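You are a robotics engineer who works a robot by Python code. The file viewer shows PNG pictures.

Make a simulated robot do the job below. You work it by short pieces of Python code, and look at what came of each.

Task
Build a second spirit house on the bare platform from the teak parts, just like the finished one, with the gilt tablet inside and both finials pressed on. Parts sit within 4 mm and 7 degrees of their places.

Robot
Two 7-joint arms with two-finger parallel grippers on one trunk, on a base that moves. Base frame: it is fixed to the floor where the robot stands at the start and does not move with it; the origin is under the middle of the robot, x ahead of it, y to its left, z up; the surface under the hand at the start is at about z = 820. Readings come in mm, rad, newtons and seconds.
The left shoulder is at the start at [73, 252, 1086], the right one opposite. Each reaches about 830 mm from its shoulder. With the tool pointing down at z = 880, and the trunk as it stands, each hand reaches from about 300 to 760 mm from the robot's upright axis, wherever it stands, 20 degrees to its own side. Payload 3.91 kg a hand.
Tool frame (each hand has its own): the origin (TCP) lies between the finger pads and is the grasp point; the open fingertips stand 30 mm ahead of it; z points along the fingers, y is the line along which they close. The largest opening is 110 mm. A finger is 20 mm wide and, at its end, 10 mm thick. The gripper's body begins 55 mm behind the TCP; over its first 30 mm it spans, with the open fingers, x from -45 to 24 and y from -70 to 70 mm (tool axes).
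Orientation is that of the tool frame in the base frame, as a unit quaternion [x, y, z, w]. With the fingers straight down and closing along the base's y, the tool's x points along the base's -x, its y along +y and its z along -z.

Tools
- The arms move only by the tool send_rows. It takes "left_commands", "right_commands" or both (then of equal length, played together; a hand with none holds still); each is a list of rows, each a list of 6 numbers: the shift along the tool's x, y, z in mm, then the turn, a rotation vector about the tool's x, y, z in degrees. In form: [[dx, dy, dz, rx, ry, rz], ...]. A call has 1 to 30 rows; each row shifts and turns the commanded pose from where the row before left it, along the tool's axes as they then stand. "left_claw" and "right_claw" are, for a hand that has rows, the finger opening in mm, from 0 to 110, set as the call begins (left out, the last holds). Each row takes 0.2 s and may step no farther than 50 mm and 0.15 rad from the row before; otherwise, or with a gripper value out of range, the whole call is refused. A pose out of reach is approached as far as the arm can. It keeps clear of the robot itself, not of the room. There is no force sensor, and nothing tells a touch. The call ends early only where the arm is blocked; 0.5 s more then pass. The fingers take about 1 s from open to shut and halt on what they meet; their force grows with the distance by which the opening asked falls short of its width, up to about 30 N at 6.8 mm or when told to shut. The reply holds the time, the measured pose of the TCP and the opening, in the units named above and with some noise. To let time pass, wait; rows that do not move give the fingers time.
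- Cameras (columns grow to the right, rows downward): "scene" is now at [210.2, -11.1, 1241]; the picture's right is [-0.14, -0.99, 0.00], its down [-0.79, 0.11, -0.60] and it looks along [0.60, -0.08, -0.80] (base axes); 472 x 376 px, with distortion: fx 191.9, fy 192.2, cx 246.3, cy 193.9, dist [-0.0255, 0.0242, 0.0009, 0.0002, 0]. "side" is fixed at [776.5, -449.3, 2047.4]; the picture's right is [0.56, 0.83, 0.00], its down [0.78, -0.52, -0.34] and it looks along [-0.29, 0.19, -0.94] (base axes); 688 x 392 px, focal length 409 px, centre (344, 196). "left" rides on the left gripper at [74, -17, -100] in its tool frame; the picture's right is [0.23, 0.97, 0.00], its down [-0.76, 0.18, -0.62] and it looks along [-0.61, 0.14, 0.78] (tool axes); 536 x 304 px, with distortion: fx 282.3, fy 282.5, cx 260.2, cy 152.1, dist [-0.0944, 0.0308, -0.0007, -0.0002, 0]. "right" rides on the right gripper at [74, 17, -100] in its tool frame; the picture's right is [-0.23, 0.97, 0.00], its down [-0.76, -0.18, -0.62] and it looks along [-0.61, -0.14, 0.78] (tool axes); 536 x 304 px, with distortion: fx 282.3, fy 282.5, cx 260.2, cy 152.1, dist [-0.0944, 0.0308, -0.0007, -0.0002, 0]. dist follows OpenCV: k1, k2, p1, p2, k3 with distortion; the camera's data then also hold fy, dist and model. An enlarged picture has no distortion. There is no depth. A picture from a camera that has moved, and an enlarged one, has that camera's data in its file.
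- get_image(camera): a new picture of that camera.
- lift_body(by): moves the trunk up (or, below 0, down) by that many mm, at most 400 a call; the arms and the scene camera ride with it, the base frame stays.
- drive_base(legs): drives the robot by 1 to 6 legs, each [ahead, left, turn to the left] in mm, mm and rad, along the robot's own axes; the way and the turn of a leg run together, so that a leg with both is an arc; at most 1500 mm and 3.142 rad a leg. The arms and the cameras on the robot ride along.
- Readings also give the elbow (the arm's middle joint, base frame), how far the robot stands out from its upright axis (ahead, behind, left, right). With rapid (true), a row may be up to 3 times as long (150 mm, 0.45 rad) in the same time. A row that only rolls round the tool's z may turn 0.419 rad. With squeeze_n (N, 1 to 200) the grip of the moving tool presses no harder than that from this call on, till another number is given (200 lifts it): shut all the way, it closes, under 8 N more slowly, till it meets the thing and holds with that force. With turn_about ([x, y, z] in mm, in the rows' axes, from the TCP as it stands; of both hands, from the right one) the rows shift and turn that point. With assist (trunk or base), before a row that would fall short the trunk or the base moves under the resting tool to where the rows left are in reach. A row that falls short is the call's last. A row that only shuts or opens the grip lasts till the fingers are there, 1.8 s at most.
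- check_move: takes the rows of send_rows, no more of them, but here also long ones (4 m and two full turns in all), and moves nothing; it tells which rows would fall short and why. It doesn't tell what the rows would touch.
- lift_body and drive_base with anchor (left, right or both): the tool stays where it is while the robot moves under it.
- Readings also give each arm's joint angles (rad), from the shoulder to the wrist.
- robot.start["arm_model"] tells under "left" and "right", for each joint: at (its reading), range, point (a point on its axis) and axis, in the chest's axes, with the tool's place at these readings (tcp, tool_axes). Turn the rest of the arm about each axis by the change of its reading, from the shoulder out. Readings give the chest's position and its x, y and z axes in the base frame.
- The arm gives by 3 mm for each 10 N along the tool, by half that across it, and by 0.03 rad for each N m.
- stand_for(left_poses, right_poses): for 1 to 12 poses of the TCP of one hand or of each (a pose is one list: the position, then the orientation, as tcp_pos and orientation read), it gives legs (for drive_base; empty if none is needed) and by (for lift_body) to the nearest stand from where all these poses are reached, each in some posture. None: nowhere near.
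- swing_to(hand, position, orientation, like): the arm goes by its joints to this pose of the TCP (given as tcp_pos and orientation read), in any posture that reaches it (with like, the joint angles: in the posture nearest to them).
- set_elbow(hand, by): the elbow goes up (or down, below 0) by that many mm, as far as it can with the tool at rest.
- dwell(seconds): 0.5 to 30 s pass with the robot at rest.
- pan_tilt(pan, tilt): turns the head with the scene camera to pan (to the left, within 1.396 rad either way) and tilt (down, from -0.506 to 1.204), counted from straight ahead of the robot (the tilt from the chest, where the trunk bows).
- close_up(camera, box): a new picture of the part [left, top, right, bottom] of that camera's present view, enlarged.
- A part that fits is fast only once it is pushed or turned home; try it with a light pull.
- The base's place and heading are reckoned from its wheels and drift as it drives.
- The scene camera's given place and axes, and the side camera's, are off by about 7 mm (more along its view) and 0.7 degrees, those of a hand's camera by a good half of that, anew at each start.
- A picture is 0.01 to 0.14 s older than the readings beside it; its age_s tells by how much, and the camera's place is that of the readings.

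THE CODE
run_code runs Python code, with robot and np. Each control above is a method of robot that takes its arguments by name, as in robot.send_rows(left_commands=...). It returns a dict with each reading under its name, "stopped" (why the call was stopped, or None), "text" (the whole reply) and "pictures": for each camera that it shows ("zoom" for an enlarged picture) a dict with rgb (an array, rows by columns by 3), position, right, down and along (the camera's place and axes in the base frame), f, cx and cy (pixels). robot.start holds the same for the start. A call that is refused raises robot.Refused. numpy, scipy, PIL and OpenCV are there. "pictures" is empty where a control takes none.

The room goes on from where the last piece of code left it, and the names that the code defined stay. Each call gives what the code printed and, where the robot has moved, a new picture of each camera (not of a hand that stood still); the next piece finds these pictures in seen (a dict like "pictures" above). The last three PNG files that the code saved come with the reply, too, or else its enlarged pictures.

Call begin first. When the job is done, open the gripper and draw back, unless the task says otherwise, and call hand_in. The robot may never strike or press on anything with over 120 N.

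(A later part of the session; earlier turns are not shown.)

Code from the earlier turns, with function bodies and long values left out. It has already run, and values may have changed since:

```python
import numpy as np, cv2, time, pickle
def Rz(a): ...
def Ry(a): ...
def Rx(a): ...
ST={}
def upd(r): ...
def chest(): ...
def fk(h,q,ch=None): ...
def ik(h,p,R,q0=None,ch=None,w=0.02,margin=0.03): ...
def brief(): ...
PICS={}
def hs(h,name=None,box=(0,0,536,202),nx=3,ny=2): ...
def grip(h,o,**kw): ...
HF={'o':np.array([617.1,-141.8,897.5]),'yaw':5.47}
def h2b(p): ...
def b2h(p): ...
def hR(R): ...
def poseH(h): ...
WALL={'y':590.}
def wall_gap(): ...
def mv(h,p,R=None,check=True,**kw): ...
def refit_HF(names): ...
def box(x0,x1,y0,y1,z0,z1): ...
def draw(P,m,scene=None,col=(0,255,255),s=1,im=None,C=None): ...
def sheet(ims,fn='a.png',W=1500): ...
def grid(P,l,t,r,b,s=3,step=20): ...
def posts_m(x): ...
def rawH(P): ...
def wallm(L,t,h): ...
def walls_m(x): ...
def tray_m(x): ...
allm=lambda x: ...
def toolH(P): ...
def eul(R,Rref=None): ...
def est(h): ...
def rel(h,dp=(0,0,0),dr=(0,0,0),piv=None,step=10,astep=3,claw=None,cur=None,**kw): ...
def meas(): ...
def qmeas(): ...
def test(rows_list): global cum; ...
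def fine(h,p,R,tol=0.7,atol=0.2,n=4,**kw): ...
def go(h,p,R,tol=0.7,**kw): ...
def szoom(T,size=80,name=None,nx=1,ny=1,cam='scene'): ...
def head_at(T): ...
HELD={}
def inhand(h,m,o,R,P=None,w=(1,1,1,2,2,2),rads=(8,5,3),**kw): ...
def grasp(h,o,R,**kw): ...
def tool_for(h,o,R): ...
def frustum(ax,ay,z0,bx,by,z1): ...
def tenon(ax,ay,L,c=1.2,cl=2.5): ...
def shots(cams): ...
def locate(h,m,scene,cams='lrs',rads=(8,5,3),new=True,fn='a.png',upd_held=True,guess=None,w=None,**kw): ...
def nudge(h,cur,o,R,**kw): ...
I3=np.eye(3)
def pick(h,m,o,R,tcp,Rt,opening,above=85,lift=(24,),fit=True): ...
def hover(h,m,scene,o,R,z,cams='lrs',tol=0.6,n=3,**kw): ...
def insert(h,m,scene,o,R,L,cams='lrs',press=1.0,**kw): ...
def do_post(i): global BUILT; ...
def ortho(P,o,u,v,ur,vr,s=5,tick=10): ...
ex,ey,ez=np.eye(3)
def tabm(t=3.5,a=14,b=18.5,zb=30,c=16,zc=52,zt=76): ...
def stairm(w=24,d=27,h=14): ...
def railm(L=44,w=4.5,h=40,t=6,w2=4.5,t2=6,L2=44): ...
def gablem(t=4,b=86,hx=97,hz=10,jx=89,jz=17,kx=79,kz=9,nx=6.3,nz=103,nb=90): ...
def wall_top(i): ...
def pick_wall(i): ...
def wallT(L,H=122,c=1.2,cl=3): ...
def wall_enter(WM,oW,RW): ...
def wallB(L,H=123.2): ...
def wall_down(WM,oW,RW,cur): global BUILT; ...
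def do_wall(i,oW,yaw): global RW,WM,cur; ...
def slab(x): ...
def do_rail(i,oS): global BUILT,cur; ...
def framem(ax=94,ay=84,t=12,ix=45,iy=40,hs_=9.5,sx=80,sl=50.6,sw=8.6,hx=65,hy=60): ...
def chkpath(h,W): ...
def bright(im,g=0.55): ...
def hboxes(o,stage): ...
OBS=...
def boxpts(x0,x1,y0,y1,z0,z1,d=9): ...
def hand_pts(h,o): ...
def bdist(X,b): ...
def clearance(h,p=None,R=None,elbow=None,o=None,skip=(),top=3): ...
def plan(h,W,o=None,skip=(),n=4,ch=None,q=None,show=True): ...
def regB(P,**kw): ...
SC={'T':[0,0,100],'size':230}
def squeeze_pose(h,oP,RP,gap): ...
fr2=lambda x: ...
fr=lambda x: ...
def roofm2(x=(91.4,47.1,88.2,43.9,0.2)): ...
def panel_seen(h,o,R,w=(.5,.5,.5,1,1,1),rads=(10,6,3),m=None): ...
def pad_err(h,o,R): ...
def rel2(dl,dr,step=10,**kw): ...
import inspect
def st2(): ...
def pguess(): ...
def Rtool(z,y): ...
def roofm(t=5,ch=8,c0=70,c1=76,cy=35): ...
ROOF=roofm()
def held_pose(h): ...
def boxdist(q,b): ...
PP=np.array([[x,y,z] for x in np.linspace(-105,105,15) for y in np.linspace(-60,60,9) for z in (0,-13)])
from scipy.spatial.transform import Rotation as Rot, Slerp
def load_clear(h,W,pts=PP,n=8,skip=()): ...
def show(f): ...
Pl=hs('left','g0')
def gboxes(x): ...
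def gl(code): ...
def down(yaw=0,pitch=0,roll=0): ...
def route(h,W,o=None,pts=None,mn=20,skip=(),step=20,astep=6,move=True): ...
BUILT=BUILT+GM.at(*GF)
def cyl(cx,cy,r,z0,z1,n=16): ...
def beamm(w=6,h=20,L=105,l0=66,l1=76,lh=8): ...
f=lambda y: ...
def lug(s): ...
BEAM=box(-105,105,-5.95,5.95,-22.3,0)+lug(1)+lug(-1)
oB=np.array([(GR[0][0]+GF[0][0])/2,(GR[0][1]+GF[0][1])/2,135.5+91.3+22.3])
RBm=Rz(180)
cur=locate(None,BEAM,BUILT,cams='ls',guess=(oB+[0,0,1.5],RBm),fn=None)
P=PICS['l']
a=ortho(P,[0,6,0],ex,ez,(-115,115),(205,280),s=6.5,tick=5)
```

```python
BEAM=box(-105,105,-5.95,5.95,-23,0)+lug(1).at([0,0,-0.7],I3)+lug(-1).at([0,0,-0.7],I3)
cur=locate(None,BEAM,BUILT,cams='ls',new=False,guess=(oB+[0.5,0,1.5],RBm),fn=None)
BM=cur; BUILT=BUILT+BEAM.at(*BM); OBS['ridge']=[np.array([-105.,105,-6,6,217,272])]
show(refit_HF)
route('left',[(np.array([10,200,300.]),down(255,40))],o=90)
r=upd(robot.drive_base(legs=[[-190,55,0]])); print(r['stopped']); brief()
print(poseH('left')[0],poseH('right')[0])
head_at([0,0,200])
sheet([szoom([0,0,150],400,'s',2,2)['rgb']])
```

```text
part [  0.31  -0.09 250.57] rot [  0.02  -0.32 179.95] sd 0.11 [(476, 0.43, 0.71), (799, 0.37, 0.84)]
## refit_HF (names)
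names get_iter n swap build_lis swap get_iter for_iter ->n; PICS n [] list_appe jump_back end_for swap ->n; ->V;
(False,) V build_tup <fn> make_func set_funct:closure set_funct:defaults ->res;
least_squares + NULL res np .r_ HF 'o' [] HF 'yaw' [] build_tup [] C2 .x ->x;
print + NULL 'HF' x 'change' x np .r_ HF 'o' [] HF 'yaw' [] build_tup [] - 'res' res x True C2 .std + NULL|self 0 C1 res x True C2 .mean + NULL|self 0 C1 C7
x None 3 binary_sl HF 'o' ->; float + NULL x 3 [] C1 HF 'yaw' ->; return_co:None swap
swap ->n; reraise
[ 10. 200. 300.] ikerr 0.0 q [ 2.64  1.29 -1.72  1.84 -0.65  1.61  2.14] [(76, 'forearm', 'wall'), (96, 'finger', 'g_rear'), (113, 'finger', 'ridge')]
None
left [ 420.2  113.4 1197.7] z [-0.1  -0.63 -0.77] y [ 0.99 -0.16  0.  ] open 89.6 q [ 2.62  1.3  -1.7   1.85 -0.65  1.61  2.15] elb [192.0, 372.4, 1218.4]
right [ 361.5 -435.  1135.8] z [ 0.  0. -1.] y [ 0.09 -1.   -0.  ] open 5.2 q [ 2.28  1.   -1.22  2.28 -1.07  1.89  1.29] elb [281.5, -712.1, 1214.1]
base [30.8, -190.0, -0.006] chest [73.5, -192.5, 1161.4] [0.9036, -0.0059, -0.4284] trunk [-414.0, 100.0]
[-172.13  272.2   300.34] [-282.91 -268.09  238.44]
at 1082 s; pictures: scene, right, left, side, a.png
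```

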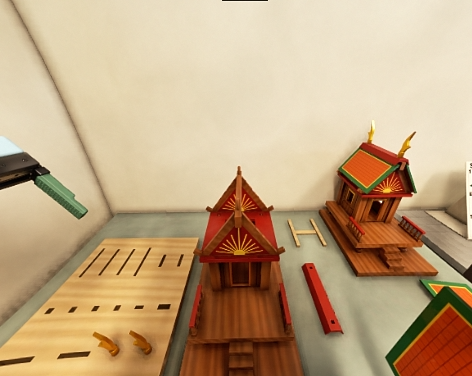

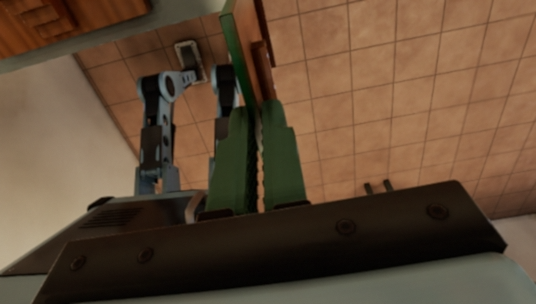

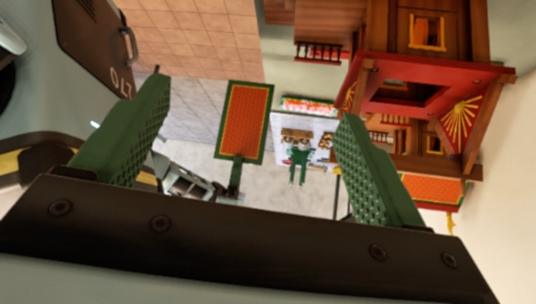

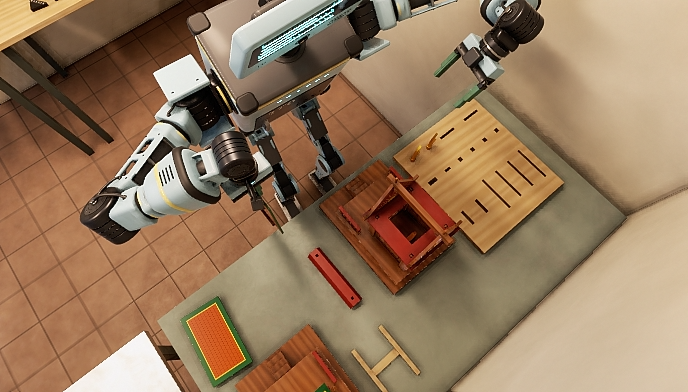

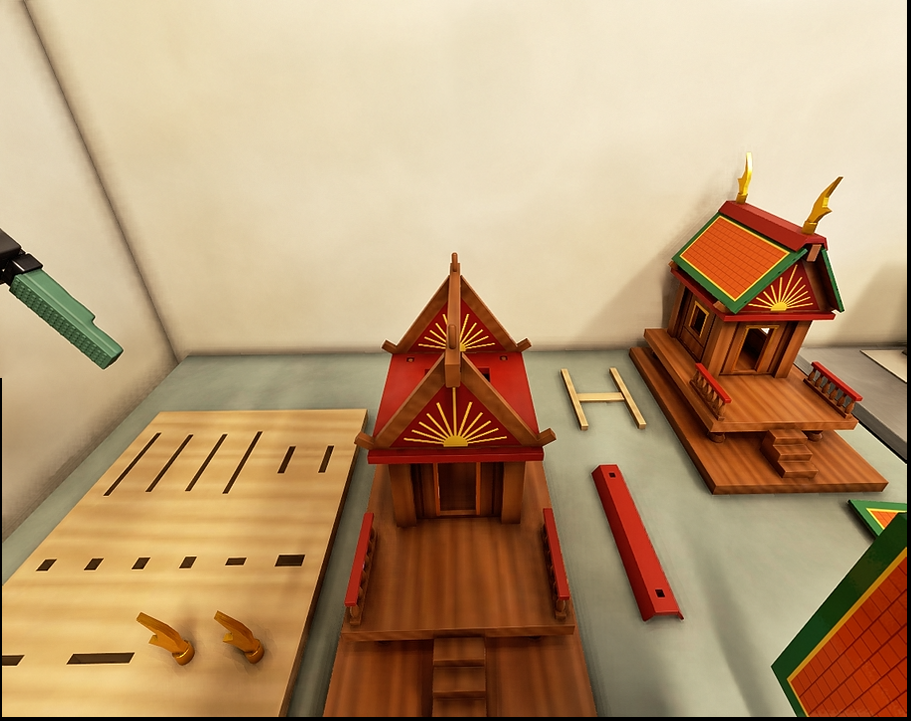

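```python
route('left',[(np.array([-50,260,290.]),down(275,35))],o=90)
P=hs('left','v1'); print(regB(P))
refit_HF(['v1'])
SL=54.72
def roof_pose(s,d=0.,n=0.):
    up=np.array([0,-s*np.cos(np.radians(SL)),np.sin(np.radians(SL))]); nr=np.array([0,s*np.sin(np.radians(SL)),np.cos(np.radians(SL))])
    o=np.array([-0.25,s*79.2-0.1,135.5+7.2])+(60+d)*up+(5+n)*nr
    return o,np.column_stack([ex,np.cross(nr,ex),nr]),up,nr
oL,RL,upL,nrL=roof_pose(1)
print(HELD['right'])
pT,BT=tool_for('right',oL+nrL*45+upL*3,RL); print(pT,BT)
W=[(np.array([-260,-260,320.]),Ry(-45)@down(180)),(np.array([-220,-220,370.]),Ry(-90)@down(180)),(np.array([-180,-80,375.]),BT),(np.array([-140,90,360.]),BT),(np.array([-125,110,290.]),BT),(pT,BT)]
try: route('right',W,o=5,pts=PP,move=False)
except Exception as e_: print(e_)
pF,_=tool_for('right',oL,RL); print(chkpath('right',W+[(pF,BT)]))
sheet([draw(P,BUILT+ROOF.at(oL,RL))])
```

```text
[-50. 260. 290.] ikerr 0.0 q [ 2.58  1.07 -1.78  1.56 -0.84  1.46  2.3 ] [(9, 'forearm', 'wall'), (176, 'wrist', 'wall'), (178, 'finger', 'g_front')]
(array([-0.36, -0.27, -0.76,  0.02, -0.09,  0.11]), [(882, 0.43, 0.77)])
HF [ 617.05 -141.07  898.13    5.37] change [-0.48  0.06  0.77 -0.11] res [0. 0. 0. 0. 0. 0.] [ 0.   -0.    0.   -0.03  0.09  0.  ]
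(array([  0. ,  -2.5, 119. ]), array([[ 0., -1.,  0.],
       [ 0.,  0., -1.],
       [ 1., -0.,  0.]]))
[-119.25   81.49  221.56] [[ 0.    0.    1.  ]
 [-0.58 -0.82 -0.  ]
 [ 0.82 -0.58  0.  ]]
[-260. -260.  320.] ikerr 3.2 q [ 2.48  1.07 -1.11  2.5  -1.48  1.73  1.34] [(248, 'finger', 'g_front'), (249, 'body', 'ridge'), (254, 'body', 'g_front')]
[-220. -220.  370.] ikerr 58.9 q [ 2.96  0.86 -1.66  2.5  -1.94  1.54  1.64] [(226, 'body', 'ridge'), (236, 'finger', 'ridge'), (238, 'body', 'g_front')]
[-180.  -80.  375.] ikerr 44.7 q [ 2.9   0.35 -1.78  2.43 -2.38  1.69  2.68] [(125, 'finger', 'ridge'), (144, 'finger', 'g_front'), (154, 'body', 'ridge')]
[-140.   90.  360.] ikerr 0.0 q [ 2.81 -0.17 -1.76  1.89 -2.36  1.68  2.67] [(84, 'finger', 'ridge'), (100, 'body', 'ridge'), (110, 'finger', 'g_front')]
[-125.  110.  290.] ikerr 0.0 q [ 2.7  -0.3  -1.88  1.83 -2.44  1.7   2.78] [(80, 'body', 'ridge'), (81, 'finger', 'g_front'), (84, 'finger', 'ridge')]
[-119.25   81.49  221.56] ikerr 0.0 q [ 2.59 -0.31 -2.03  1.92 -2.53  1.75  2.93] [(23, 'finger', 'g_front'), (53, 'finger', 'ridge'), (69, 'finger', 'mine')]
right hand would fall short: row 3, 4, 5, 6, 7, 8 (row 3: joint 4 at its end (1 is at the shoulder); short by 36.0 mm and 0.384 rad; another posture of the arm reaches the last pose; with assist the robot looks for a place from which the rows are in reach)
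right hand would fall short: row 3, 4, 5, 6, 7, 8, 9 (row 3: joint 4 at its end (1 is at the shoulder); short by 36.0 mm and 0.384 rad; another posture of the arm reaches the last pose; with assist the robot looks for a place from which the rows are in reach)
at 1086 s; pictures: scene, left, side, a.png
```

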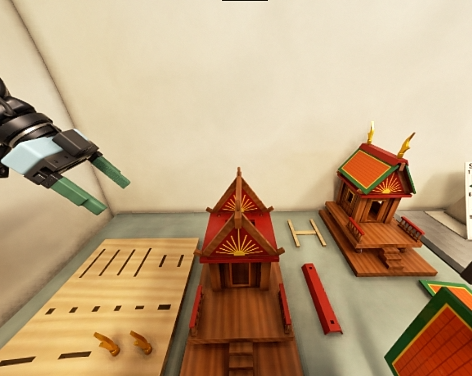

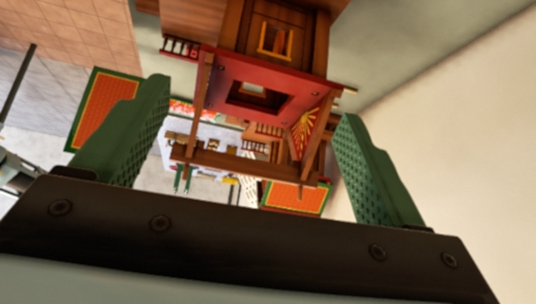

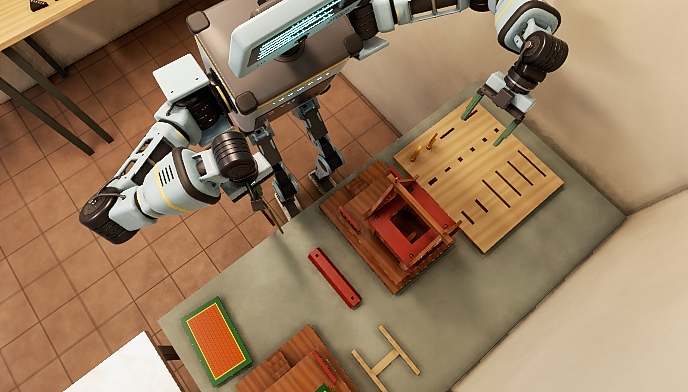

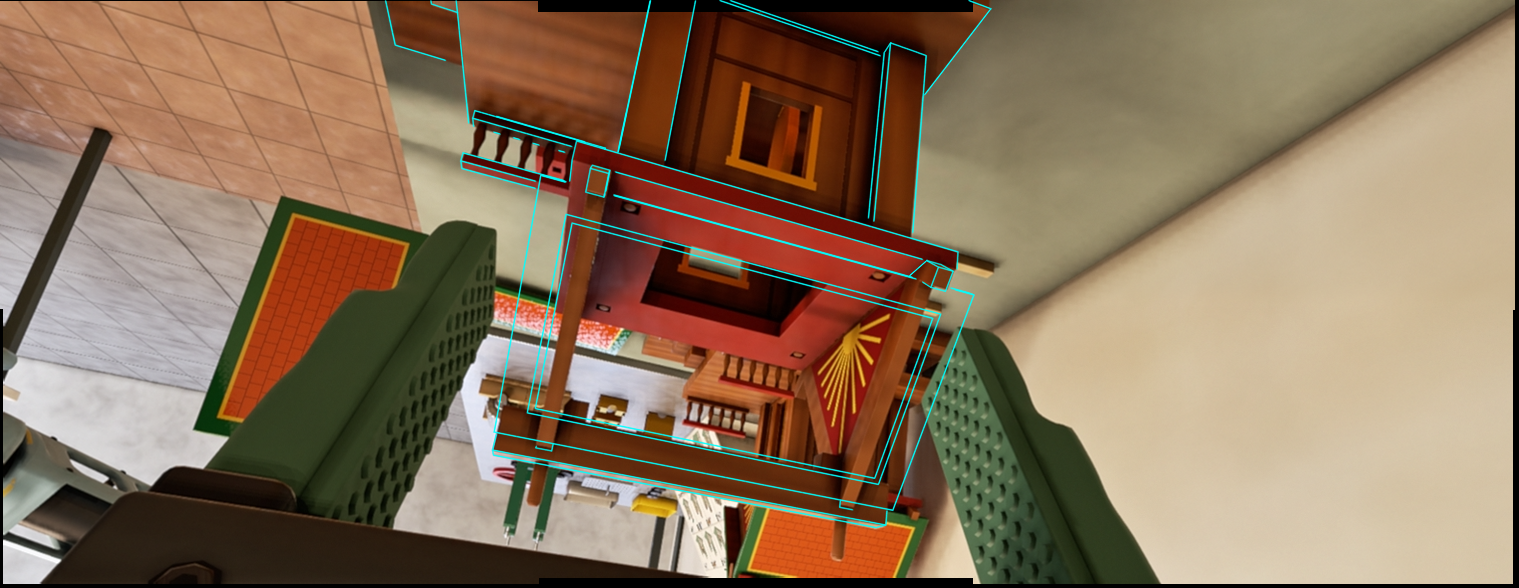

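```python
brief(); print(wall_gap(),clearance('left'),b2h(ST['left_elbow']),WALL)
print(np.array(robot.start['arm_model']['right']['range']))
show(plan); show(wall_gap); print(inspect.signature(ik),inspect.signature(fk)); show(ik)
sheet([szoom([-300,560,300],400,'sd',1,1,cam='side')['rgb']])
```

```text
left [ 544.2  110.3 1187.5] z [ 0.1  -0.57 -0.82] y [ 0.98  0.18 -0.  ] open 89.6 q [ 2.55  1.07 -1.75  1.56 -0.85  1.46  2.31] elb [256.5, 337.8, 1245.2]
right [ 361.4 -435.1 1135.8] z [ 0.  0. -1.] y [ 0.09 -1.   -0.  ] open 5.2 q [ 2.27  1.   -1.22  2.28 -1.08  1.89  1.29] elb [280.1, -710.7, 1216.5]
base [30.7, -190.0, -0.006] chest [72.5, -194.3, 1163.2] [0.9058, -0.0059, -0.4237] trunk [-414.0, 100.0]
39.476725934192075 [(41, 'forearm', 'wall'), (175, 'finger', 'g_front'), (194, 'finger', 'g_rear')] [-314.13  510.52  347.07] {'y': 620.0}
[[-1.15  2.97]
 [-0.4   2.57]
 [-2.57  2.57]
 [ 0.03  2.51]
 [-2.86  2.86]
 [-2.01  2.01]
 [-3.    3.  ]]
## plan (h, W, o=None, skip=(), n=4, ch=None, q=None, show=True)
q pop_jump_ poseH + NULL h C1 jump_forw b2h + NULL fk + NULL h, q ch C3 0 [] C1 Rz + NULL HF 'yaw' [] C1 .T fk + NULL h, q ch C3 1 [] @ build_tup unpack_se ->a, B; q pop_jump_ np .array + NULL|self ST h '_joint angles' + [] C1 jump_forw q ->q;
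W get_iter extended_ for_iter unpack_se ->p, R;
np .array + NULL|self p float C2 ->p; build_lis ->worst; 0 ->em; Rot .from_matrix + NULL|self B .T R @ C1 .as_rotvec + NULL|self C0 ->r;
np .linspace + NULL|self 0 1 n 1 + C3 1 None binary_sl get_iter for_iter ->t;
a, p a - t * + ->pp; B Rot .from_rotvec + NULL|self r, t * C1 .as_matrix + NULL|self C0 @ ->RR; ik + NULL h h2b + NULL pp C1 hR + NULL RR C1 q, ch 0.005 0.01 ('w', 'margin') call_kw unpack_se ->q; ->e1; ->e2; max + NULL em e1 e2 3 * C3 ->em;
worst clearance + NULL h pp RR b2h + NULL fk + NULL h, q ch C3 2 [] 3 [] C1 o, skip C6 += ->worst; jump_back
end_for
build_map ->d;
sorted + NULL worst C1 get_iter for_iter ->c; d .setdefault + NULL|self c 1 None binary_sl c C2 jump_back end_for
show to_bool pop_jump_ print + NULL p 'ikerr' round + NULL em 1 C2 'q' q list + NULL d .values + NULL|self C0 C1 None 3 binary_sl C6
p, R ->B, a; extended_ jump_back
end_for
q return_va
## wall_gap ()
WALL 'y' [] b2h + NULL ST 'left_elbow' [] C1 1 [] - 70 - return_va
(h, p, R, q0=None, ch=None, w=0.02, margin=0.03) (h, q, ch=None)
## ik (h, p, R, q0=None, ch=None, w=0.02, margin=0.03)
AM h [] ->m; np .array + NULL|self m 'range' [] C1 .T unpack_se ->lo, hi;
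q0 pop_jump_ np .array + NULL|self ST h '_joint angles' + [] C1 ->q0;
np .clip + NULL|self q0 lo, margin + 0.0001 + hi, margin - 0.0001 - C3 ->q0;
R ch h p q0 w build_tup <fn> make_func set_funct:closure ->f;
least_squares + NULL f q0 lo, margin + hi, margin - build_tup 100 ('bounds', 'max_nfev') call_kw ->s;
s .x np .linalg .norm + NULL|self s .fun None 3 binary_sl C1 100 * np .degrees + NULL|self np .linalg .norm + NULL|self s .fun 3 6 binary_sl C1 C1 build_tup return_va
at 1086 s; pictures: a.png
```

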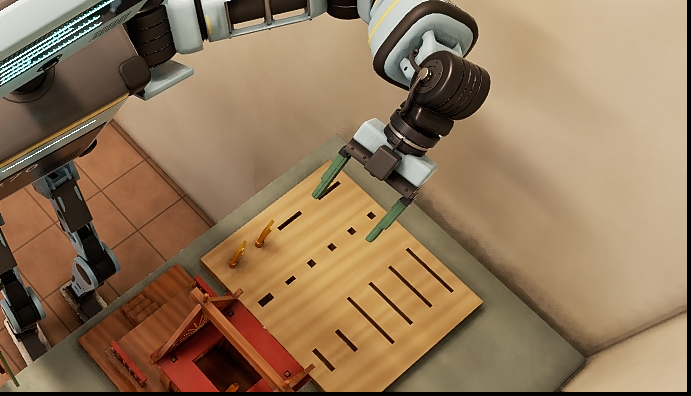

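```python
show(chest)
def plan2(h,W,o=None,skip=(),n=5,ch=None,q=None,verbose=True):
    if q is None: q=np.array(ST[h+'_joint angles'])
    f_=fk(h,q,ch); a,B=b2h(f_[0]),Rz(HF['yaw']).T@f_[1]
    mn=1e9; emx=0
    for p,R in W:
        p=np.array(p,float); worst=[]; em=0; r=Rot.from_matrix(B.T@R).as_rotvec()
        for t in np.linspace(0,1,n+1)[1:]:
            pp=a+(p-a)*t; RR=B@Rot.from_rotvec(r*t).as_matrix()
            q,e1,e2=ik(h,h2b(pp),hR(RR),q,ch,w=0.005,margin=0.01); em=max(em,e1,3*e2)
            worst+=clearance(h,pp,RR,b2h(fk(h,q,ch)[2][3]),o,skip)
        d={}
        for c in sorted(worst): d.setdefault(c[1:],c)
        if verbose: print(p,'err',round(em,1),'q',q,'elb',b2h(fk(h,q,ch)[2][3]).round(),list(d.values())[:2])
        mn=min(mn,min(worst)[0]); emx=max(emx,em); a,B=p,R
    return mn,emx,q
def route(h,W,o=None,pts=None,mn=20,amn=12,skip=(),step=20,astep=6,move=True):
    m,em,q=plan2(h,W,o=o,skip=skip); c=chkpath(h,W)
    if 'every row' not in str(c): raise RuntimeError(str(c))
    if m<amn: raise RuntimeError('arm too near')
    if pts is not None:
        m=load_clear(h,W,pts=pts,skip=skip)
        if m<mn: raise RuntimeError('load too near')
    if move:
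        for p_,R_ in W: mv(h,p_,R_,step=step,astep=astep)
c0=chest(); print(c0)
for dx,dy in [(0,0),(-90,0),(-150,0)]:
    print('shift',dx,dy)
    ch=(c0[0]+[dx,dy,0],c0[1])
    W=[(np.array([-200,-250,300.]),Ry(-45)@down(180)),(np.array([-110,-200,370.]),Ry(-90)@down(180)),(np.array([-110,-60,375.]),BT),(np.array([-119,90,360.]),BT),(np.array([-119,110,290.]),BT),(pT,BT),(pF,BT)]
    print(plan2('right',W,o=5,ch=ch)[:2])
sheet([Pl['rgb']],W=200)
```

```text
## chest ()
np .array + NULL|self ST 'chest position' [] float C2 np .array + NULL|self ST 'chest axes' [] float C2 .T build_tup return_va
(array([  72.5, -194.3, 1163.2]), array([[ 0.91,  0.01,  0.42],
       [-0.01,  1.  , -0.  ],
       [-0.42,  0.  ,  0.91]]))
shift 0 0
[-200. -250.  300.] err 0.0 q [ 2.33  0.99 -1.16  2.42 -1.72  1.69  1.29] elb [-390. -536.  332.] [(209, 'finger', 'g_front'), (222, 'body', 'ridge')]
[-110. -200.  370.] err 0.0 q [ 2.23  0.82 -1.35  2.42 -2.75  1.54  1.43] elb [-337. -502.  316.] [(143, 'body', 'ridge'), (150, 'body', 'g_front')]
[-110.  -60.  375.] err 0.0 q [ 2.19  0.31 -1.32  2.21 -2.85  1.85  2.04] elb [-244. -359.  324.] [(92, 'body', 'ridge'), (105, 'finger', 'ridge')]
[-119.   90.  360.] err 0.0 q [ 2.29 -0.14 -1.45  1.84 -2.85  1.9   2.18] elb [-237. -210.  350.] [(67, 'body', 'ridge'), (75, 'finger', 'ridge')]
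[-119.  110.  290.] err 0.0 q [ 2.28 -0.21 -1.64  1.82 -2.85  1.9   2.38] elb [-238. -186.  339.] [(74, 'body', 'ridge'), (79, 'finger', 'g_front')]
[-119.25   81.49  221.56] err 0.0 q [ 2.27 -0.19 -1.84  1.92 -2.85  1.91  2.59] elb [-234. -197.  332.] [(23, 'finger', 'g_front'), (53, 'finger', 'ridge')]
[-119.25   46.49  193.12] err 0.0 q [ 2.29 -0.13 -1.96  2.01 -2.85  1.92  2.72] elb [-232. -215.  337.] [(4, 'finger', 'g_front'), (33, 'finger', 'ridge')]
(4, np.float64(0.0018944454101933103))
shift -90 0
[-200. -250.  300.] err 0.0 q [ 2.26  0.91 -1.25  2.15 -1.87  1.59  1.11] elb [-452. -512.  322.] [(209, 'finger', 'g_front'), (222, 'body', 'ridge')]
[-110. -200.  370.] err 0.0 q [ 2.13  0.76 -1.34  2.12 -2.83  1.31  1.34] elb [-408. -479.  296.] [(143, 'body', 'ridge'), (150, 'body', 'g_front')]
[-110.  -60.  375.] err 0.0 q [ 2.25  0.35 -1.45  1.95 -2.85  1.53  2.09] elb [-342. -363.  337.] [(92, 'body', 'ridge'), (105, 'finger', 'ridge')]
[-119.   90.  360.] err 0.0 q [ 2.3  -0.09 -1.53  1.62 -2.85  1.61  2.19] elb [-325. -218.  352.] [(67, 'body', 'ridge'), (75, 'finger', 'ridge')]
[-119.  110.  290.] err 0.0 q [ 2.29 -0.17 -1.72  1.6  -2.85  1.61  2.39] elb [-325. -194.  343.] [(74, 'body', 'ridge'), (79, 'finger', 'g_front')]
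[-119.25   81.49  221.56] err 0.0 q [ 2.3  -0.14 -1.94  1.69 -2.85  1.62  2.61] elb [-324. -203.  341.] [(23, 'finger', 'g_front'), (53, 'finger', 'ridge')]
[-119.25   46.49  193.12] err 0.0 q [ 2.34 -0.1  -2.06  1.78 -2.85  1.61  2.75] elb [-325. -218.  351.] [(4, 'finger', 'g_front'), (33, 'finger', 'ridge')]
(4, np.float64(0.005221784363815039))
shift -150 0
[-200. -250.  300.] err 0.0 q [ 2.23  0.83 -1.29  1.95 -1.93  1.51  0.99] elb [-491. -490.  320.] [(209, 'finger', 'g_front'), (222, 'body', 'ridge')]
[-110. -200.  370.] err 0.0 q [ 2.15  0.7  -1.4   1.9  -2.85  1.14  1.34] elb [-454. -458.  300.] [(143, 'body', 'ridge'), (150, 'body', 'g_front')]
[-110.  -60.  375.] err 0.0 q [ 2.27  0.33 -1.53  1.74 -2.85  1.33  2.11] elb [-400. -350.  343.] [(92, 'body', 'ridge'), (105, 'finger', 'ridge')]
[-119.   90.  360.] err 0.0 q [ 2.3  -0.1  -1.58  1.42 -2.85  1.42  2.18] elb [-384. -209.  349.] [(67, 'body', 'ridge'), (75, 'finger', 'ridge')]
[-119.  110.  290.] err 0.0 q [ 2.29 -0.18 -1.77  1.4  -2.85  1.42  2.38] elb [-385. -185.  339.] [(74, 'body', 'ridge'), (79, 'finger', 'g_front')]
[-119.25   81.49  221.56] err 0.0 q [ 2.3  -0.15 -2.    1.49 -2.85  1.42  2.62] elb [-383. -194.  339.] [(23, 'finger', 'g_front'), (53, 'finger', 'ridge')]
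[-119.25   46.49  193.12] err 0.0 q [ 2.34 -0.12 -2.13  1.59 -2.85  1.42  2.76] elb [-384. -209.  349.] [(4, 'finger', 'g_front'), (33, 'finger', 'ridge')]
(4, np.float64(0.009617654787036772))
at 1086 s; pictures: a.png
```

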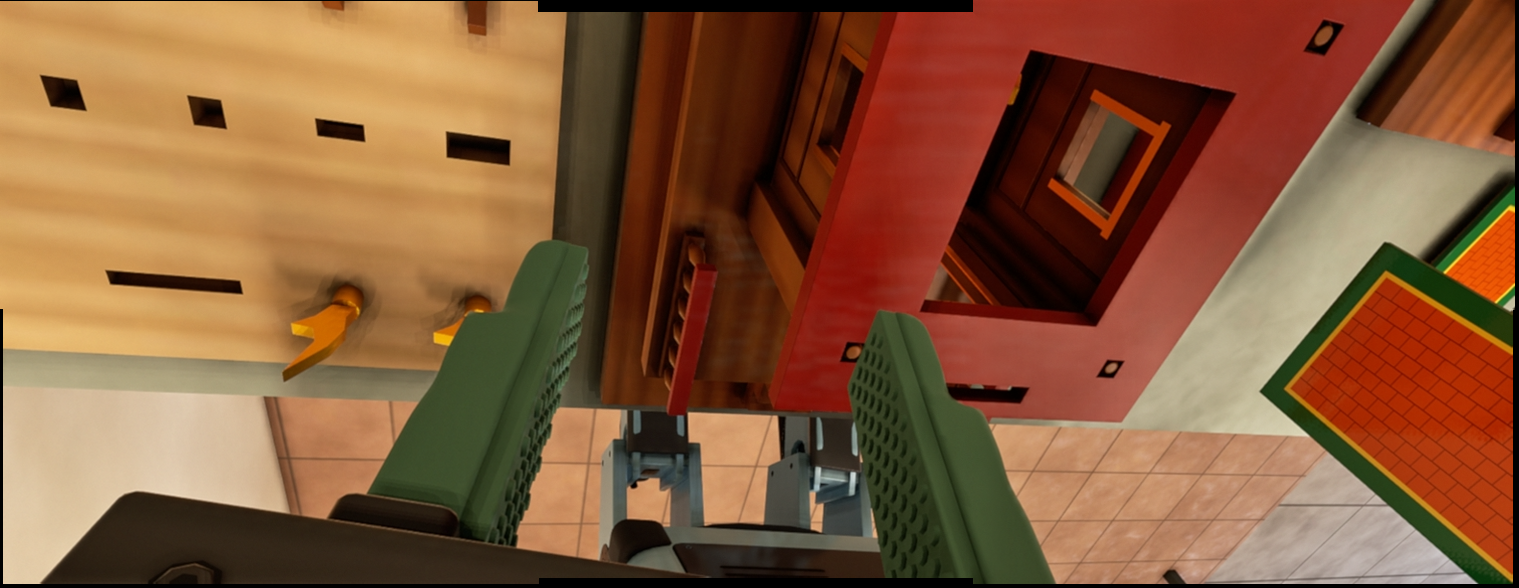

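```python
r=upd(robot.drive_base(legs=[[-90,-12,0]])); print(r['stopped']); brief()
def fkH(h,q):
    f_=fk(h,q); return b2h(f_[0]),Rz(HF['yaw']).T@f_[1]
# target family at the final and at a high pose
qs=np.array([2.1,0.0,-1.7,1.8,0.3,-1.6,-0.4])
for p_ in (pF,pT,np.array([-119,100,370.]),np.array([-119,-150,400.])):
    q_,e1,e2=ik('right',h2b(p_),hR(BT),qs,w=0.005); print(p_,q_,round(e1,2),b2h(fk('right',q_)[2][3]))
qb=q_
qa=np.array(ST['right_joint angles'])
W=[fkH('right',qa+(qb-qa)*t) for t in np.linspace(0,1,11)[1:]]
for (p_,R_),t in zip(W,np.linspace(0,1,11)[1:]): print(round(t,1),(qa+(qb-qa)*t)[4:],p_,'far',p_+R_[:,2]*224)
load_clear('right',W); print(poseH('left')[0],b2h(ST['chest position']))
sheet([Pl['rgb']],W=200)
```

```text
None
left [ 454.7   99.  1187.5] z [ 0.1  -0.56 -0.82] y [ 0.98  0.18 -0.  ] open 89.6 q [ 2.55  1.07 -1.75  1.56 -0.85  1.46  2.31] elb [164.4, 322.6, 1242.8]
right [ 272.3 -446.5 1136.3] z [ 0.  0. -1.] y [ 0.09 -1.   -0.  ] open 5.2 q [ 2.27  1.   -1.22  2.28 -1.08  1.89  1.29] elb [190.5, -721.6, 1217.5]
base [-57.3, -207.4, -0.006] chest [-16.9, -204.3, 1163.6] [0.9057, -0.0062, -0.4238] trunk [-417.0, 98.0]
[-119.25   46.49  193.12] [ 2.19 -0.06 -1.93  1.75  0.16 -1.65 -0.56] 0.0 [-314.46 -240.07  307.49]
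[-119.25   81.49  221.56] [ 2.23 -0.15 -1.87  1.66  0.22 -1.63 -0.61] 0.0 [-319.06 -211.23  318.7 ]
[-119.  100.  370.] [ 2.44 -0.15 -1.63  1.54  0.43 -1.55 -0.85] 0.0 [-342.01 -206.13  390.16]
[-119. -150.  400.] [ 2.5   0.6  -1.65  2.07  0.44 -1.35 -0.94] 0.0 [-403.19 -443.73  392.29]
0.1 [-0.92  1.56  1.06] [-378.69 -198.61  248.24] far [-395.71 -125.38   37.23]
0.2 [-0.77  1.24  0.84] [-384.55 -132.84  277.69] far [-417.72    3.86  103.36]
0.3 [-0.62  0.92  0.62] [-380.96  -79.58  321.39] far [-418.61  105.47  200.91]
0.4 [-0.47  0.59  0.4 ] [-362.14  -42.07  370.64] far [-385.78  172.54  310.97]
0.5 [-0.32  0.27  0.17] [-326.67  -21.78  415.57] far [-316.15  201.94  412.02]
0.6 [-0.16 -0.05 -0.05] [-277.94  -18.9   447.39] far [-217.14  193.38  484.94]
0.7 [-0.01 -0.38 -0.27] [-223.38  -32.62  460.52] far [-104.93  148.73  517.55]
0.8 [ 0.14 -0.7  -0.49] [-172.66  -61.19  453.88] far [ -0.64  71.87 507.5 ]
0.9 [ 0.29 -1.02 -0.71] [-135.42 -101.74  431.18] far [ 74.68 -30.85 462.82]
1.0 [ 0.44 -1.35 -0.94] [-119. -150.  400.] far [ 104.98 -150.01  400.01]
  load [-378.69 -198.61  248.24] (97, 'table', 0.12)
  load [-384.55 -132.84  277.69] (110, 'mine', 0.12)
  load [-380.96  -79.58  321.39] (171, 'mine', 0.12)
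  load [-362.14  -42.07  370.64] (227, 'ridge', 0.38)
  load [-326.67  -21.78  415.57] (230, 'ridge', 0.25)
  load [-277.94  -18.9   447.39] (233, 'ridge', 1.0)
  load [-223.38  -32.62  460.52] (201, 'ridge', 1.0)
  load [-172.66  -61.19  453.88] (156, 'ridge', 1.0)
  load [-135.42 -101.74  431.18] (125, 'ridge', 1.0)
  load [-119. -150.  400.] (118, 'ridge', 0.5)
[-139.16  254.22  289.37] [-637.08   -3.6   265.47]
at 1088 s; pictures: scene, right, left, side, a.png
```

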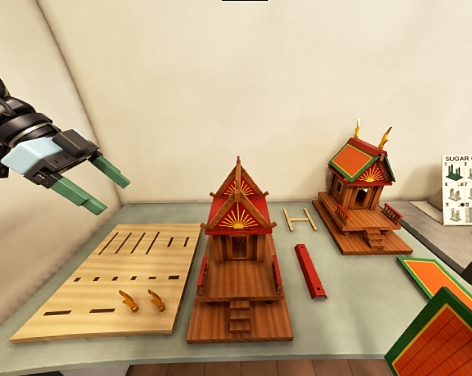

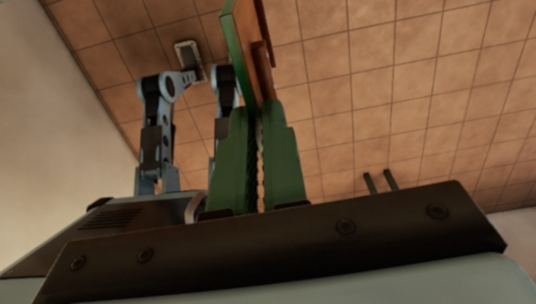

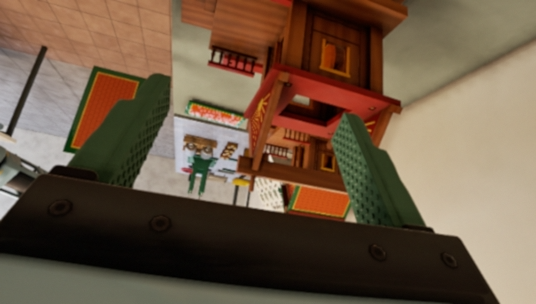

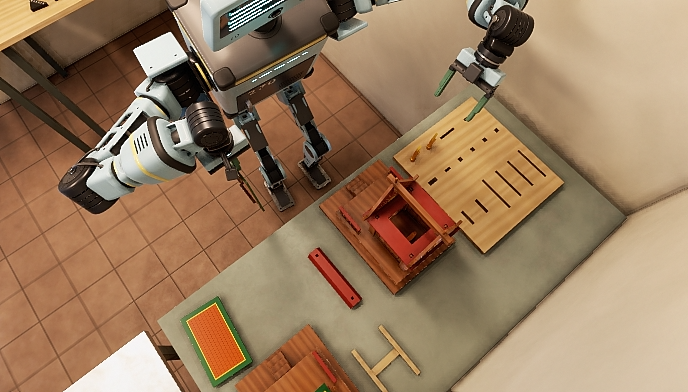

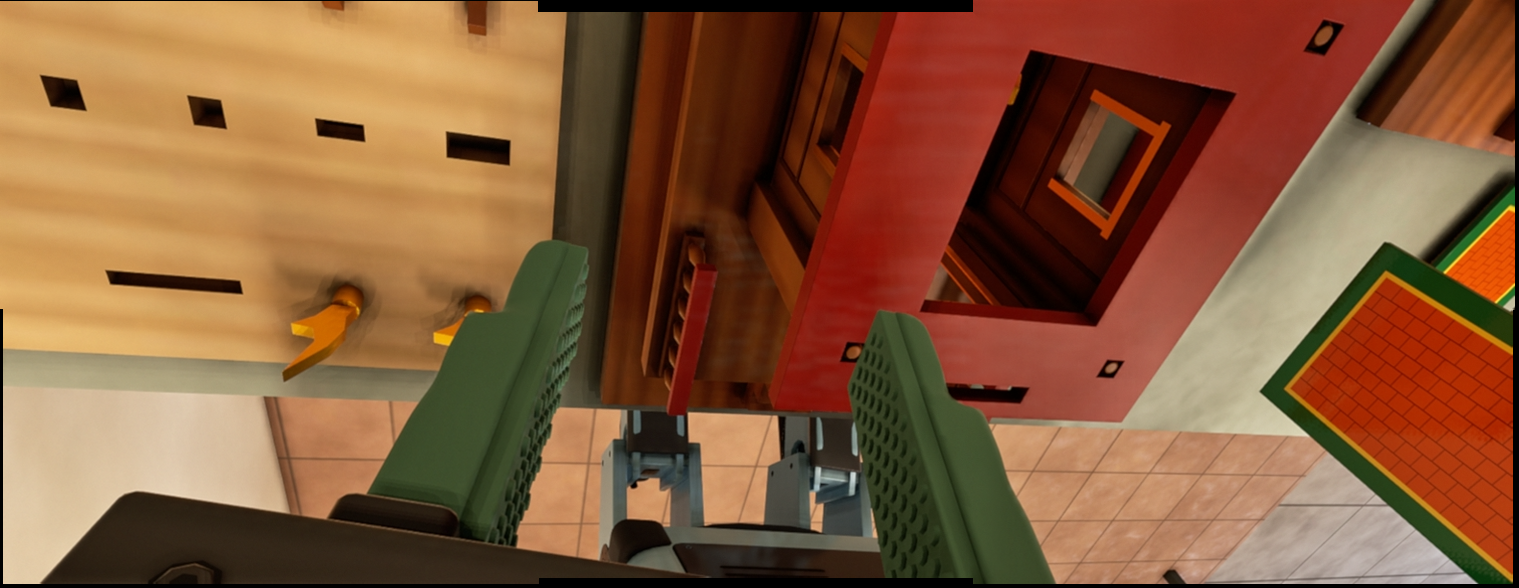

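```python
route('right',[(np.array([-250,-410,250.]),down(180))],o=5,pts=PP)
qa=np.array(ST['right_joint angles']); print(qa)
qb=qa.copy(); qb[4:]=[0.1,-0.6,-0.5]
ts=np.linspace(0,1,9)[1:]
W=[fkH('right',qa+(qb-qa)*t) for t in ts]
for (p_,R_),t in zip(W,ts): print(round(t,2),(qa+(qb-qa)*t)[4:],p_,'far',p_+R_[:,2]*224,'x',R_[:,0])
load_clear('right',W); print(fkH('right',qa)[0],poseH('right')[0])
sheet([Pl['rgb']],W=200)
```

```text
[-250. -410.  250.] err 0.0 q [ 2.24  1.06 -1.32  1.73 -1.37  2.    0.63] elb [-492. -549.  308.] [(290, 'finger', 'table'), (293, 'camera', 'fin')]
  load [-250. -410.  250.] (91, 'table', 0.25)
[ 2.34  1.07 -1.47  1.74 -1.33  1.93  0.61]
0.12 [-1.15  1.61  0.47] [-222.96 -347.78  262.8 ] far [-189.07 -274.95   53.7 ] x [0.97 0.14 0.21]
0.25 [-0.97  1.3   0.34] [-199.5  -294.27  298.42] far [-137.95 -158.38  131.32] x [0.89 0.14 0.44]
0.38 [-0.8   0.98  0.2 ] [-177.92 -258.8   351.05] far [-90.95 -81.1  246.01] x [ 0.77 -0.    0.63]
0.5 [-0.62  0.66  0.06] [-155.9  -248.1   410.74] far [-42.97 -57.79 376.06] x [ 0.63 -0.24  0.74]
0.62 [-0.44  0.35 -0.08] [-132.46 -263.83  465.66] far [  8.12 -92.05 495.74] x [ 0.46 -0.51  0.73]
0.75 [-0.26  0.03 -0.22] [-108.72 -302.43  504.78] far [  59.87 -176.15  580.98] x [ 0.27 -0.73  0.63]
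0.88 [-0.08 -0.28 -0.36] [ -87.96 -356.18  520.31] far [ 105.13 -293.27  614.82] x [ 0.05 -0.87  0.48]
1.0 [ 0.1 -0.6 -0.5] [ -74.98 -415.08  509.5 ] far [ 133.45 -421.6   591.29] x [-0.17 -0.92  0.36]
  load [-222.96 -347.78  262.8 ] (100, 'table', 0.12)
  load [-199.5  -294.27  298.42] (51, 'g_front', 1.0)
  load [-177.92 -258.8   351.05] (43, 'g_front', 0.25)
  load [-155.9  -248.1   410.74] (46, 'g_front', 0.5)
  load [-132.46 -263.83  465.66] (80, 'ridge', 0.12)
  load [-108.72 -302.43  504.78] (197, 'ridge', 0.12)
  load [ -87.96 -356.18  520.31] (279, 'wall', 1.0)
  load [ -74.98 -415.08  509.5 ] (237, 'fin', 1.0)
[-250.85 -408.75  250.18] [-251.51 -409.68  249.17]
at 1090 s; pictures: scene, right, side, a.png
```

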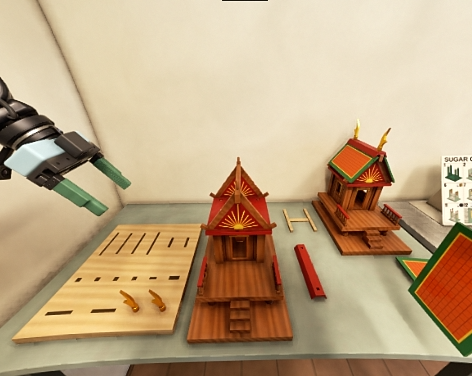

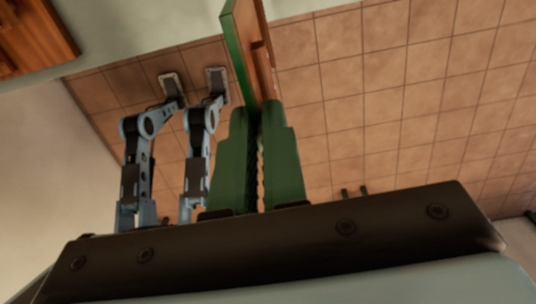

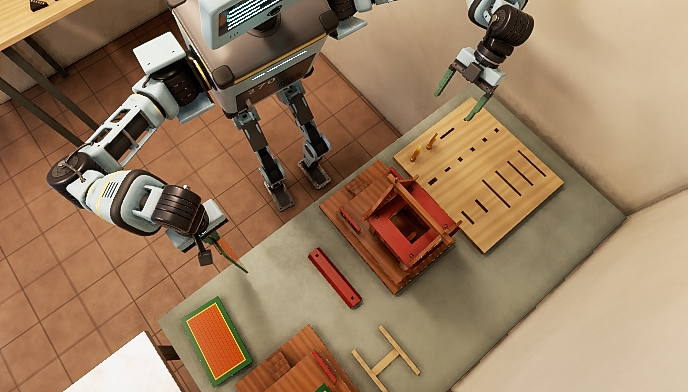

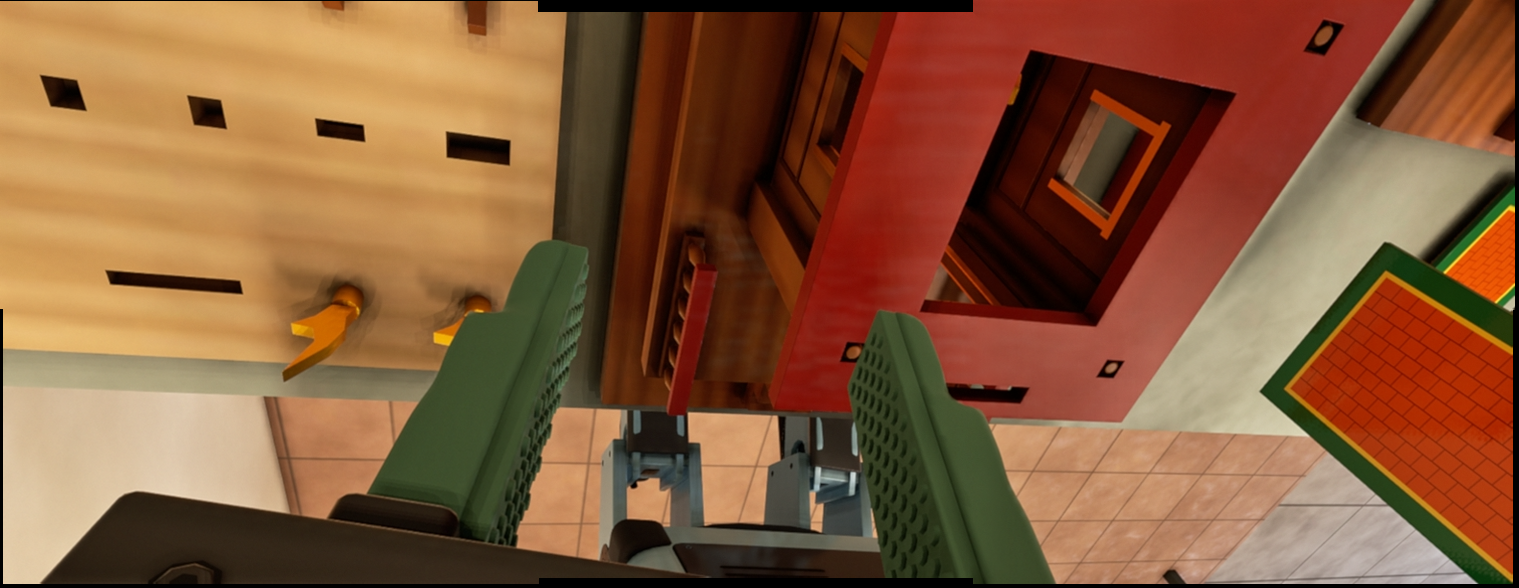

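```python
def jwalk(h,wt,pts=None,dq=0.3,mn=40,o=5):
    for it in range(14):
        q=np.array(ST[h+'_joint angles']); d=np.array(wt)-q[4:]
        if np.abs(d).max()<0.06: break
        n=np.ceil(np.abs(d).max()/dq); q2=q.copy(); q2[4:]+=d/n
        pa,Ra=fkH(h,q); pb,Rb_=fkH(h,q2); pe,Re=est(h)
        tgt=(pb+(pe-pa),Rb_@Ra.T@Re)
        if pts is not None and load_clear(h,[tgt],pts=pts,n=3)<mn: raise RuntimeError('load')
        if min(clearance(h,tgt[0],tgt[1],b2h(ST[h+'_elbow']),o))[0]<mn: raise RuntimeError('arm')
        mv(h,tgt[0],tgt[1],step=15,astep=4)
        print('   q',np.array(ST[h+'_joint angles']))
        if n==1: break
jwalk('right',[-1.45,0.7,0.7],PP)
jwalk('right',[-0.7,0.25,0.1],PP)
jwalk('right',[-0.6,-0.3,0.0],PP,dq=0.6)
print(poseH('right'))
P=hs('right','p6'); sheet([draw(P,ROOF.at(*held_pose('right')))])
```

```text
load [-210.85 -386.99  255.67] (97, 'table', 0.67)
   q [ 2.35  1.07 -1.46  1.73 -1.35  1.69  0.63]
  load [-170.64 -363.72  274.03] (106, 'table', 0.33)
   q [ 2.31  1.07 -1.4   1.73 -1.4   1.47  0.65]
  load [-138.82 -344.65  302.58] (136, 'fin', 0.33)
   q [ 2.28  1.06 -1.38  1.73 -1.42  1.23  0.66]
  load [-111.85 -327.51  340.88] (135, 'g_rear', 1.0)
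   q [ 2.23  1.06 -1.31  1.73 -1.46  0.99  0.69]
  load [ -98.23 -311.74  392.37] (129, 'g_rear', 0.33)
   q [ 2.17  1.05 -1.23  1.73 -1.49  0.73  0.71]
  load [-110.17 -285.32  420.64] (133, 'ridge', 1.0)
   q [ 2.11  1.04 -1.15  1.73 -1.26  0.59  0.52]
  load [-122.68 -274.36  457.97] (143, 'ridge', 0.33)
   q [ 2.    1.02 -1.    1.73 -1.08  0.48  0.36]
  load [-126.86 -275.92  482.11] (192, 'ridge', 0.33)
   q [ 1.94  0.99 -0.92  1.73 -1.01  0.4   0.32]
  load [-131.72 -277.8   500.25] (240, 'ridge', 0.33)
   q [ 1.9   0.97 -0.85  1.74 -0.96  0.35  0.29]
  load [-138.69 -283.35  519.9 ] (275, 'ridge', 0.33)
   q [ 1.82  0.93 -0.74  1.73 -0.89  0.29  0.24]
  load [-127.65 -376.33  577.26] (348, 'ridge', 0.33)
   q [ 1.93  0.99 -0.91  1.73 -0.76 -0.35  0.24]
(array([-127.71, -377.03,  575.27]), array([[ 0.03,  0.76,  0.65],
       [-0.97, -0.13,  0.19],
       [ 0.23, -0.64,  0.74]]))
at 1104 s; pictures: scene, right, side, a.png
```

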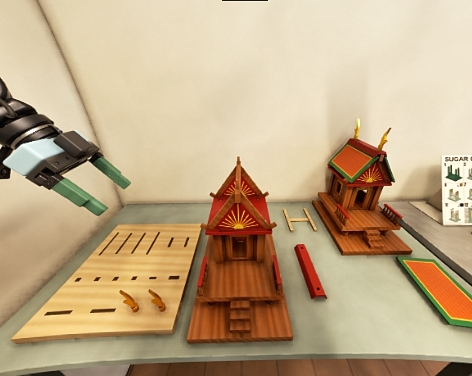

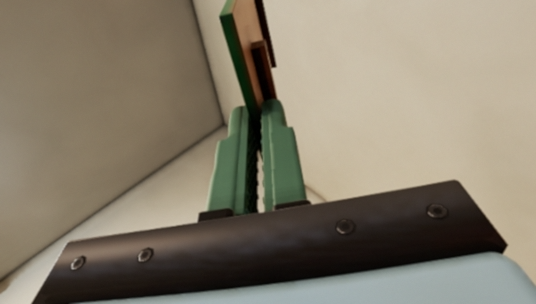

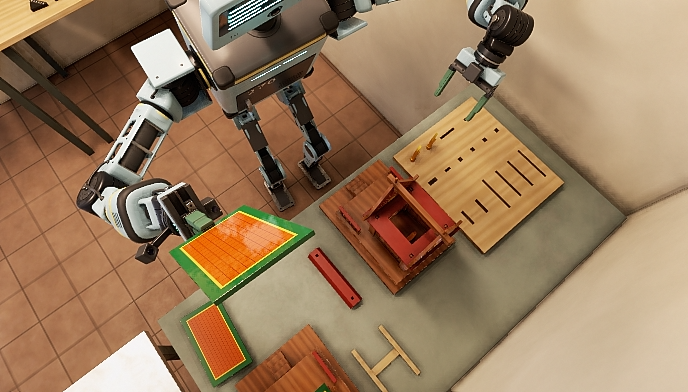

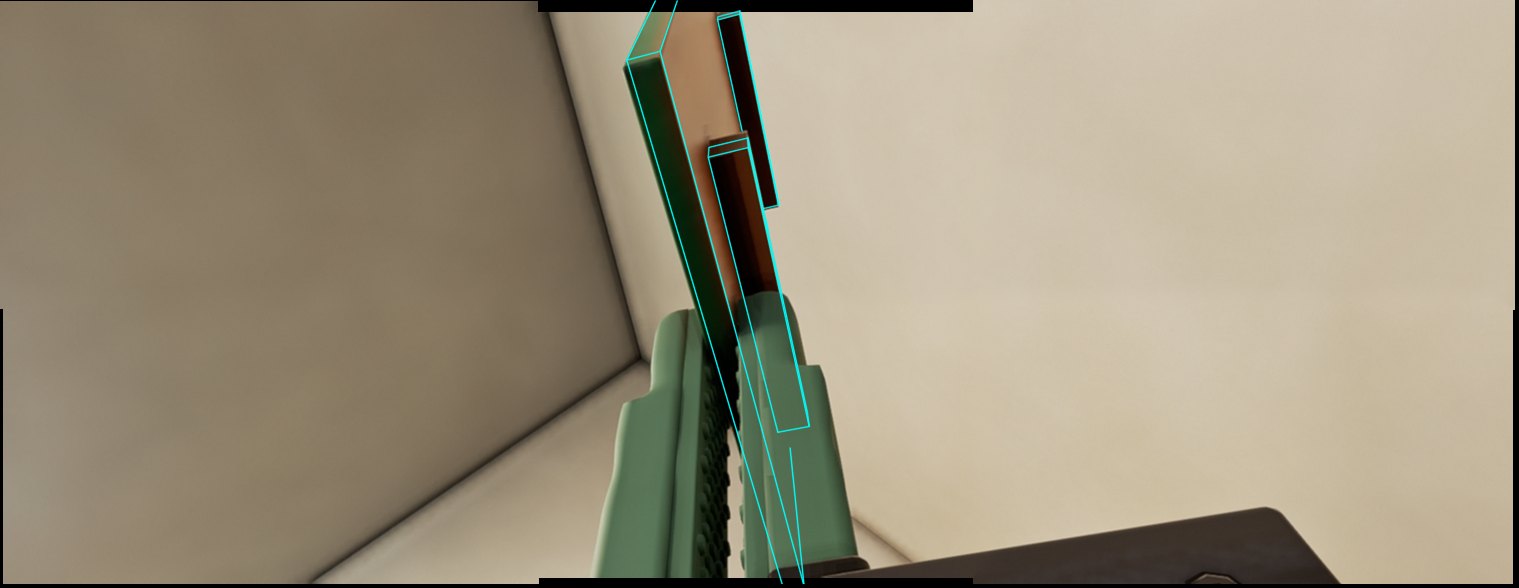

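```python
route('left',[(np.array([-30,270,280.]),down(278,35))],o=90)
P=hs('left','v1'); print(regB(P)); refit_HF(['v1'])
pT,BT=tool_for('right',oL+nrL*45+upL*3,RL)
W=[(np.array([-119,-200,480.]),Ry(-22)@Rx(15)@BT),(np.array([-119,-60,390.]),BT),(np.array([-119,100,370.]),BT),(np.array([-119,110,290.]),BT),(pT,BT)]
route('right',W,o=5,pts=PP,step=15,astep=4)
brief()
head_at([0,30,200]); SC.update(T=[-60,40,200],size=230)
print(HELD['right'][1], RL)
cur=locate('right',ROOF,BUILT,'lrs',usegreen=False,upd_held=False)
print(cur[0]-oL,eul(cur[1],RL))
```

```text
[-30. 270. 280.] err 0.0 q [ 2.41  0.78 -1.75  0.98 -0.85  1.54  2.07] elb [-338.  436.  355.] [(56, 'forearm', 'wall'), (176, 'finger', 'g_front')]
(array([ 0.28, -0.18,  0.39, -0.02, -0.05,  0.05]), [(871, 0.46, 0.73)])
HF [ 616.31 -140.99  897.66    5.32] change [-0.73  0.08 -0.47 -0.05] res [0. 0. 0. 0. 0. 0.] [-0.    0.    0.    0.01  0.06  0.  ]
[-119. -200.  480.] err 0.0 q [ 2.32  0.73 -1.46  2.05  0.01 -1.23 -0.74] elb [-412. -479.  347.] [(230, 'body', 'ridge'), (236, 'body', 'g_front')]
[-119.  -60.  390.] err 0.0 q [ 2.37  0.33 -1.54  1.95  0.38 -1.52 -0.96] elb [-352. -365.  377.] [(108, 'body', 'ridge'), (118, 'finger', 'ridge')]
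[-119.  100.  370.] err 0.0 q [ 2.35 -0.15 -1.57  1.54  0.35 -1.58 -0.92] elb [-334. -208.  371.] [(74, 'body', 'ridge'), (88, 'finger', 'ridge')]
[-119.  110.  290.] err 0.0 q [ 2.24 -0.19 -1.69  1.56  0.24 -1.62 -0.8 ] elb [-324. -195.  331.] [(75, 'body', 'ridge'), (79, 'finger', 'g_front')]
[-119.25   81.49  221.56] err 0.0 q [ 2.14 -0.13 -1.81  1.65  0.14 -1.65 -0.69] elb [-315. -217.  298.] [(23, 'finger', 'g_front'), (53, 'finger', 'ridge')]
  load [-119. -200.  480.] (230, 'ridge', 1.0)
  load [-119.  -60.  390.] (69, 'ridge', 1.0)
  load [-119.  100.  370.] (58, 'ridge', 0.25)
  load [-119.  110.  290.] (84, 'g_rear', 1.0)
  load [-119.25   81.49  221.56] (17, 'g_front', 1.0)
Traceback (most recent call last):
  File "code147", line 5, in <module>
    route('right',W,o=5,pts=PP,step=15,astep=4)
    ~~~~~^^^^^^^^^^^^^^^^^^^^^^^^^^^^^^^^^^^^^^
  File "code143", line 23, in route
    if m<mn: raise RuntimeError('load too near')
             ^^^^^^^^^^^^^^^^^^^^^^^^^^^^^^^^^^^
RuntimeError: load too near
at 1106 s; pictures: scene, left, side, 5158_zoom.png, 5159_zoom.png, 5160_zoom.png
```

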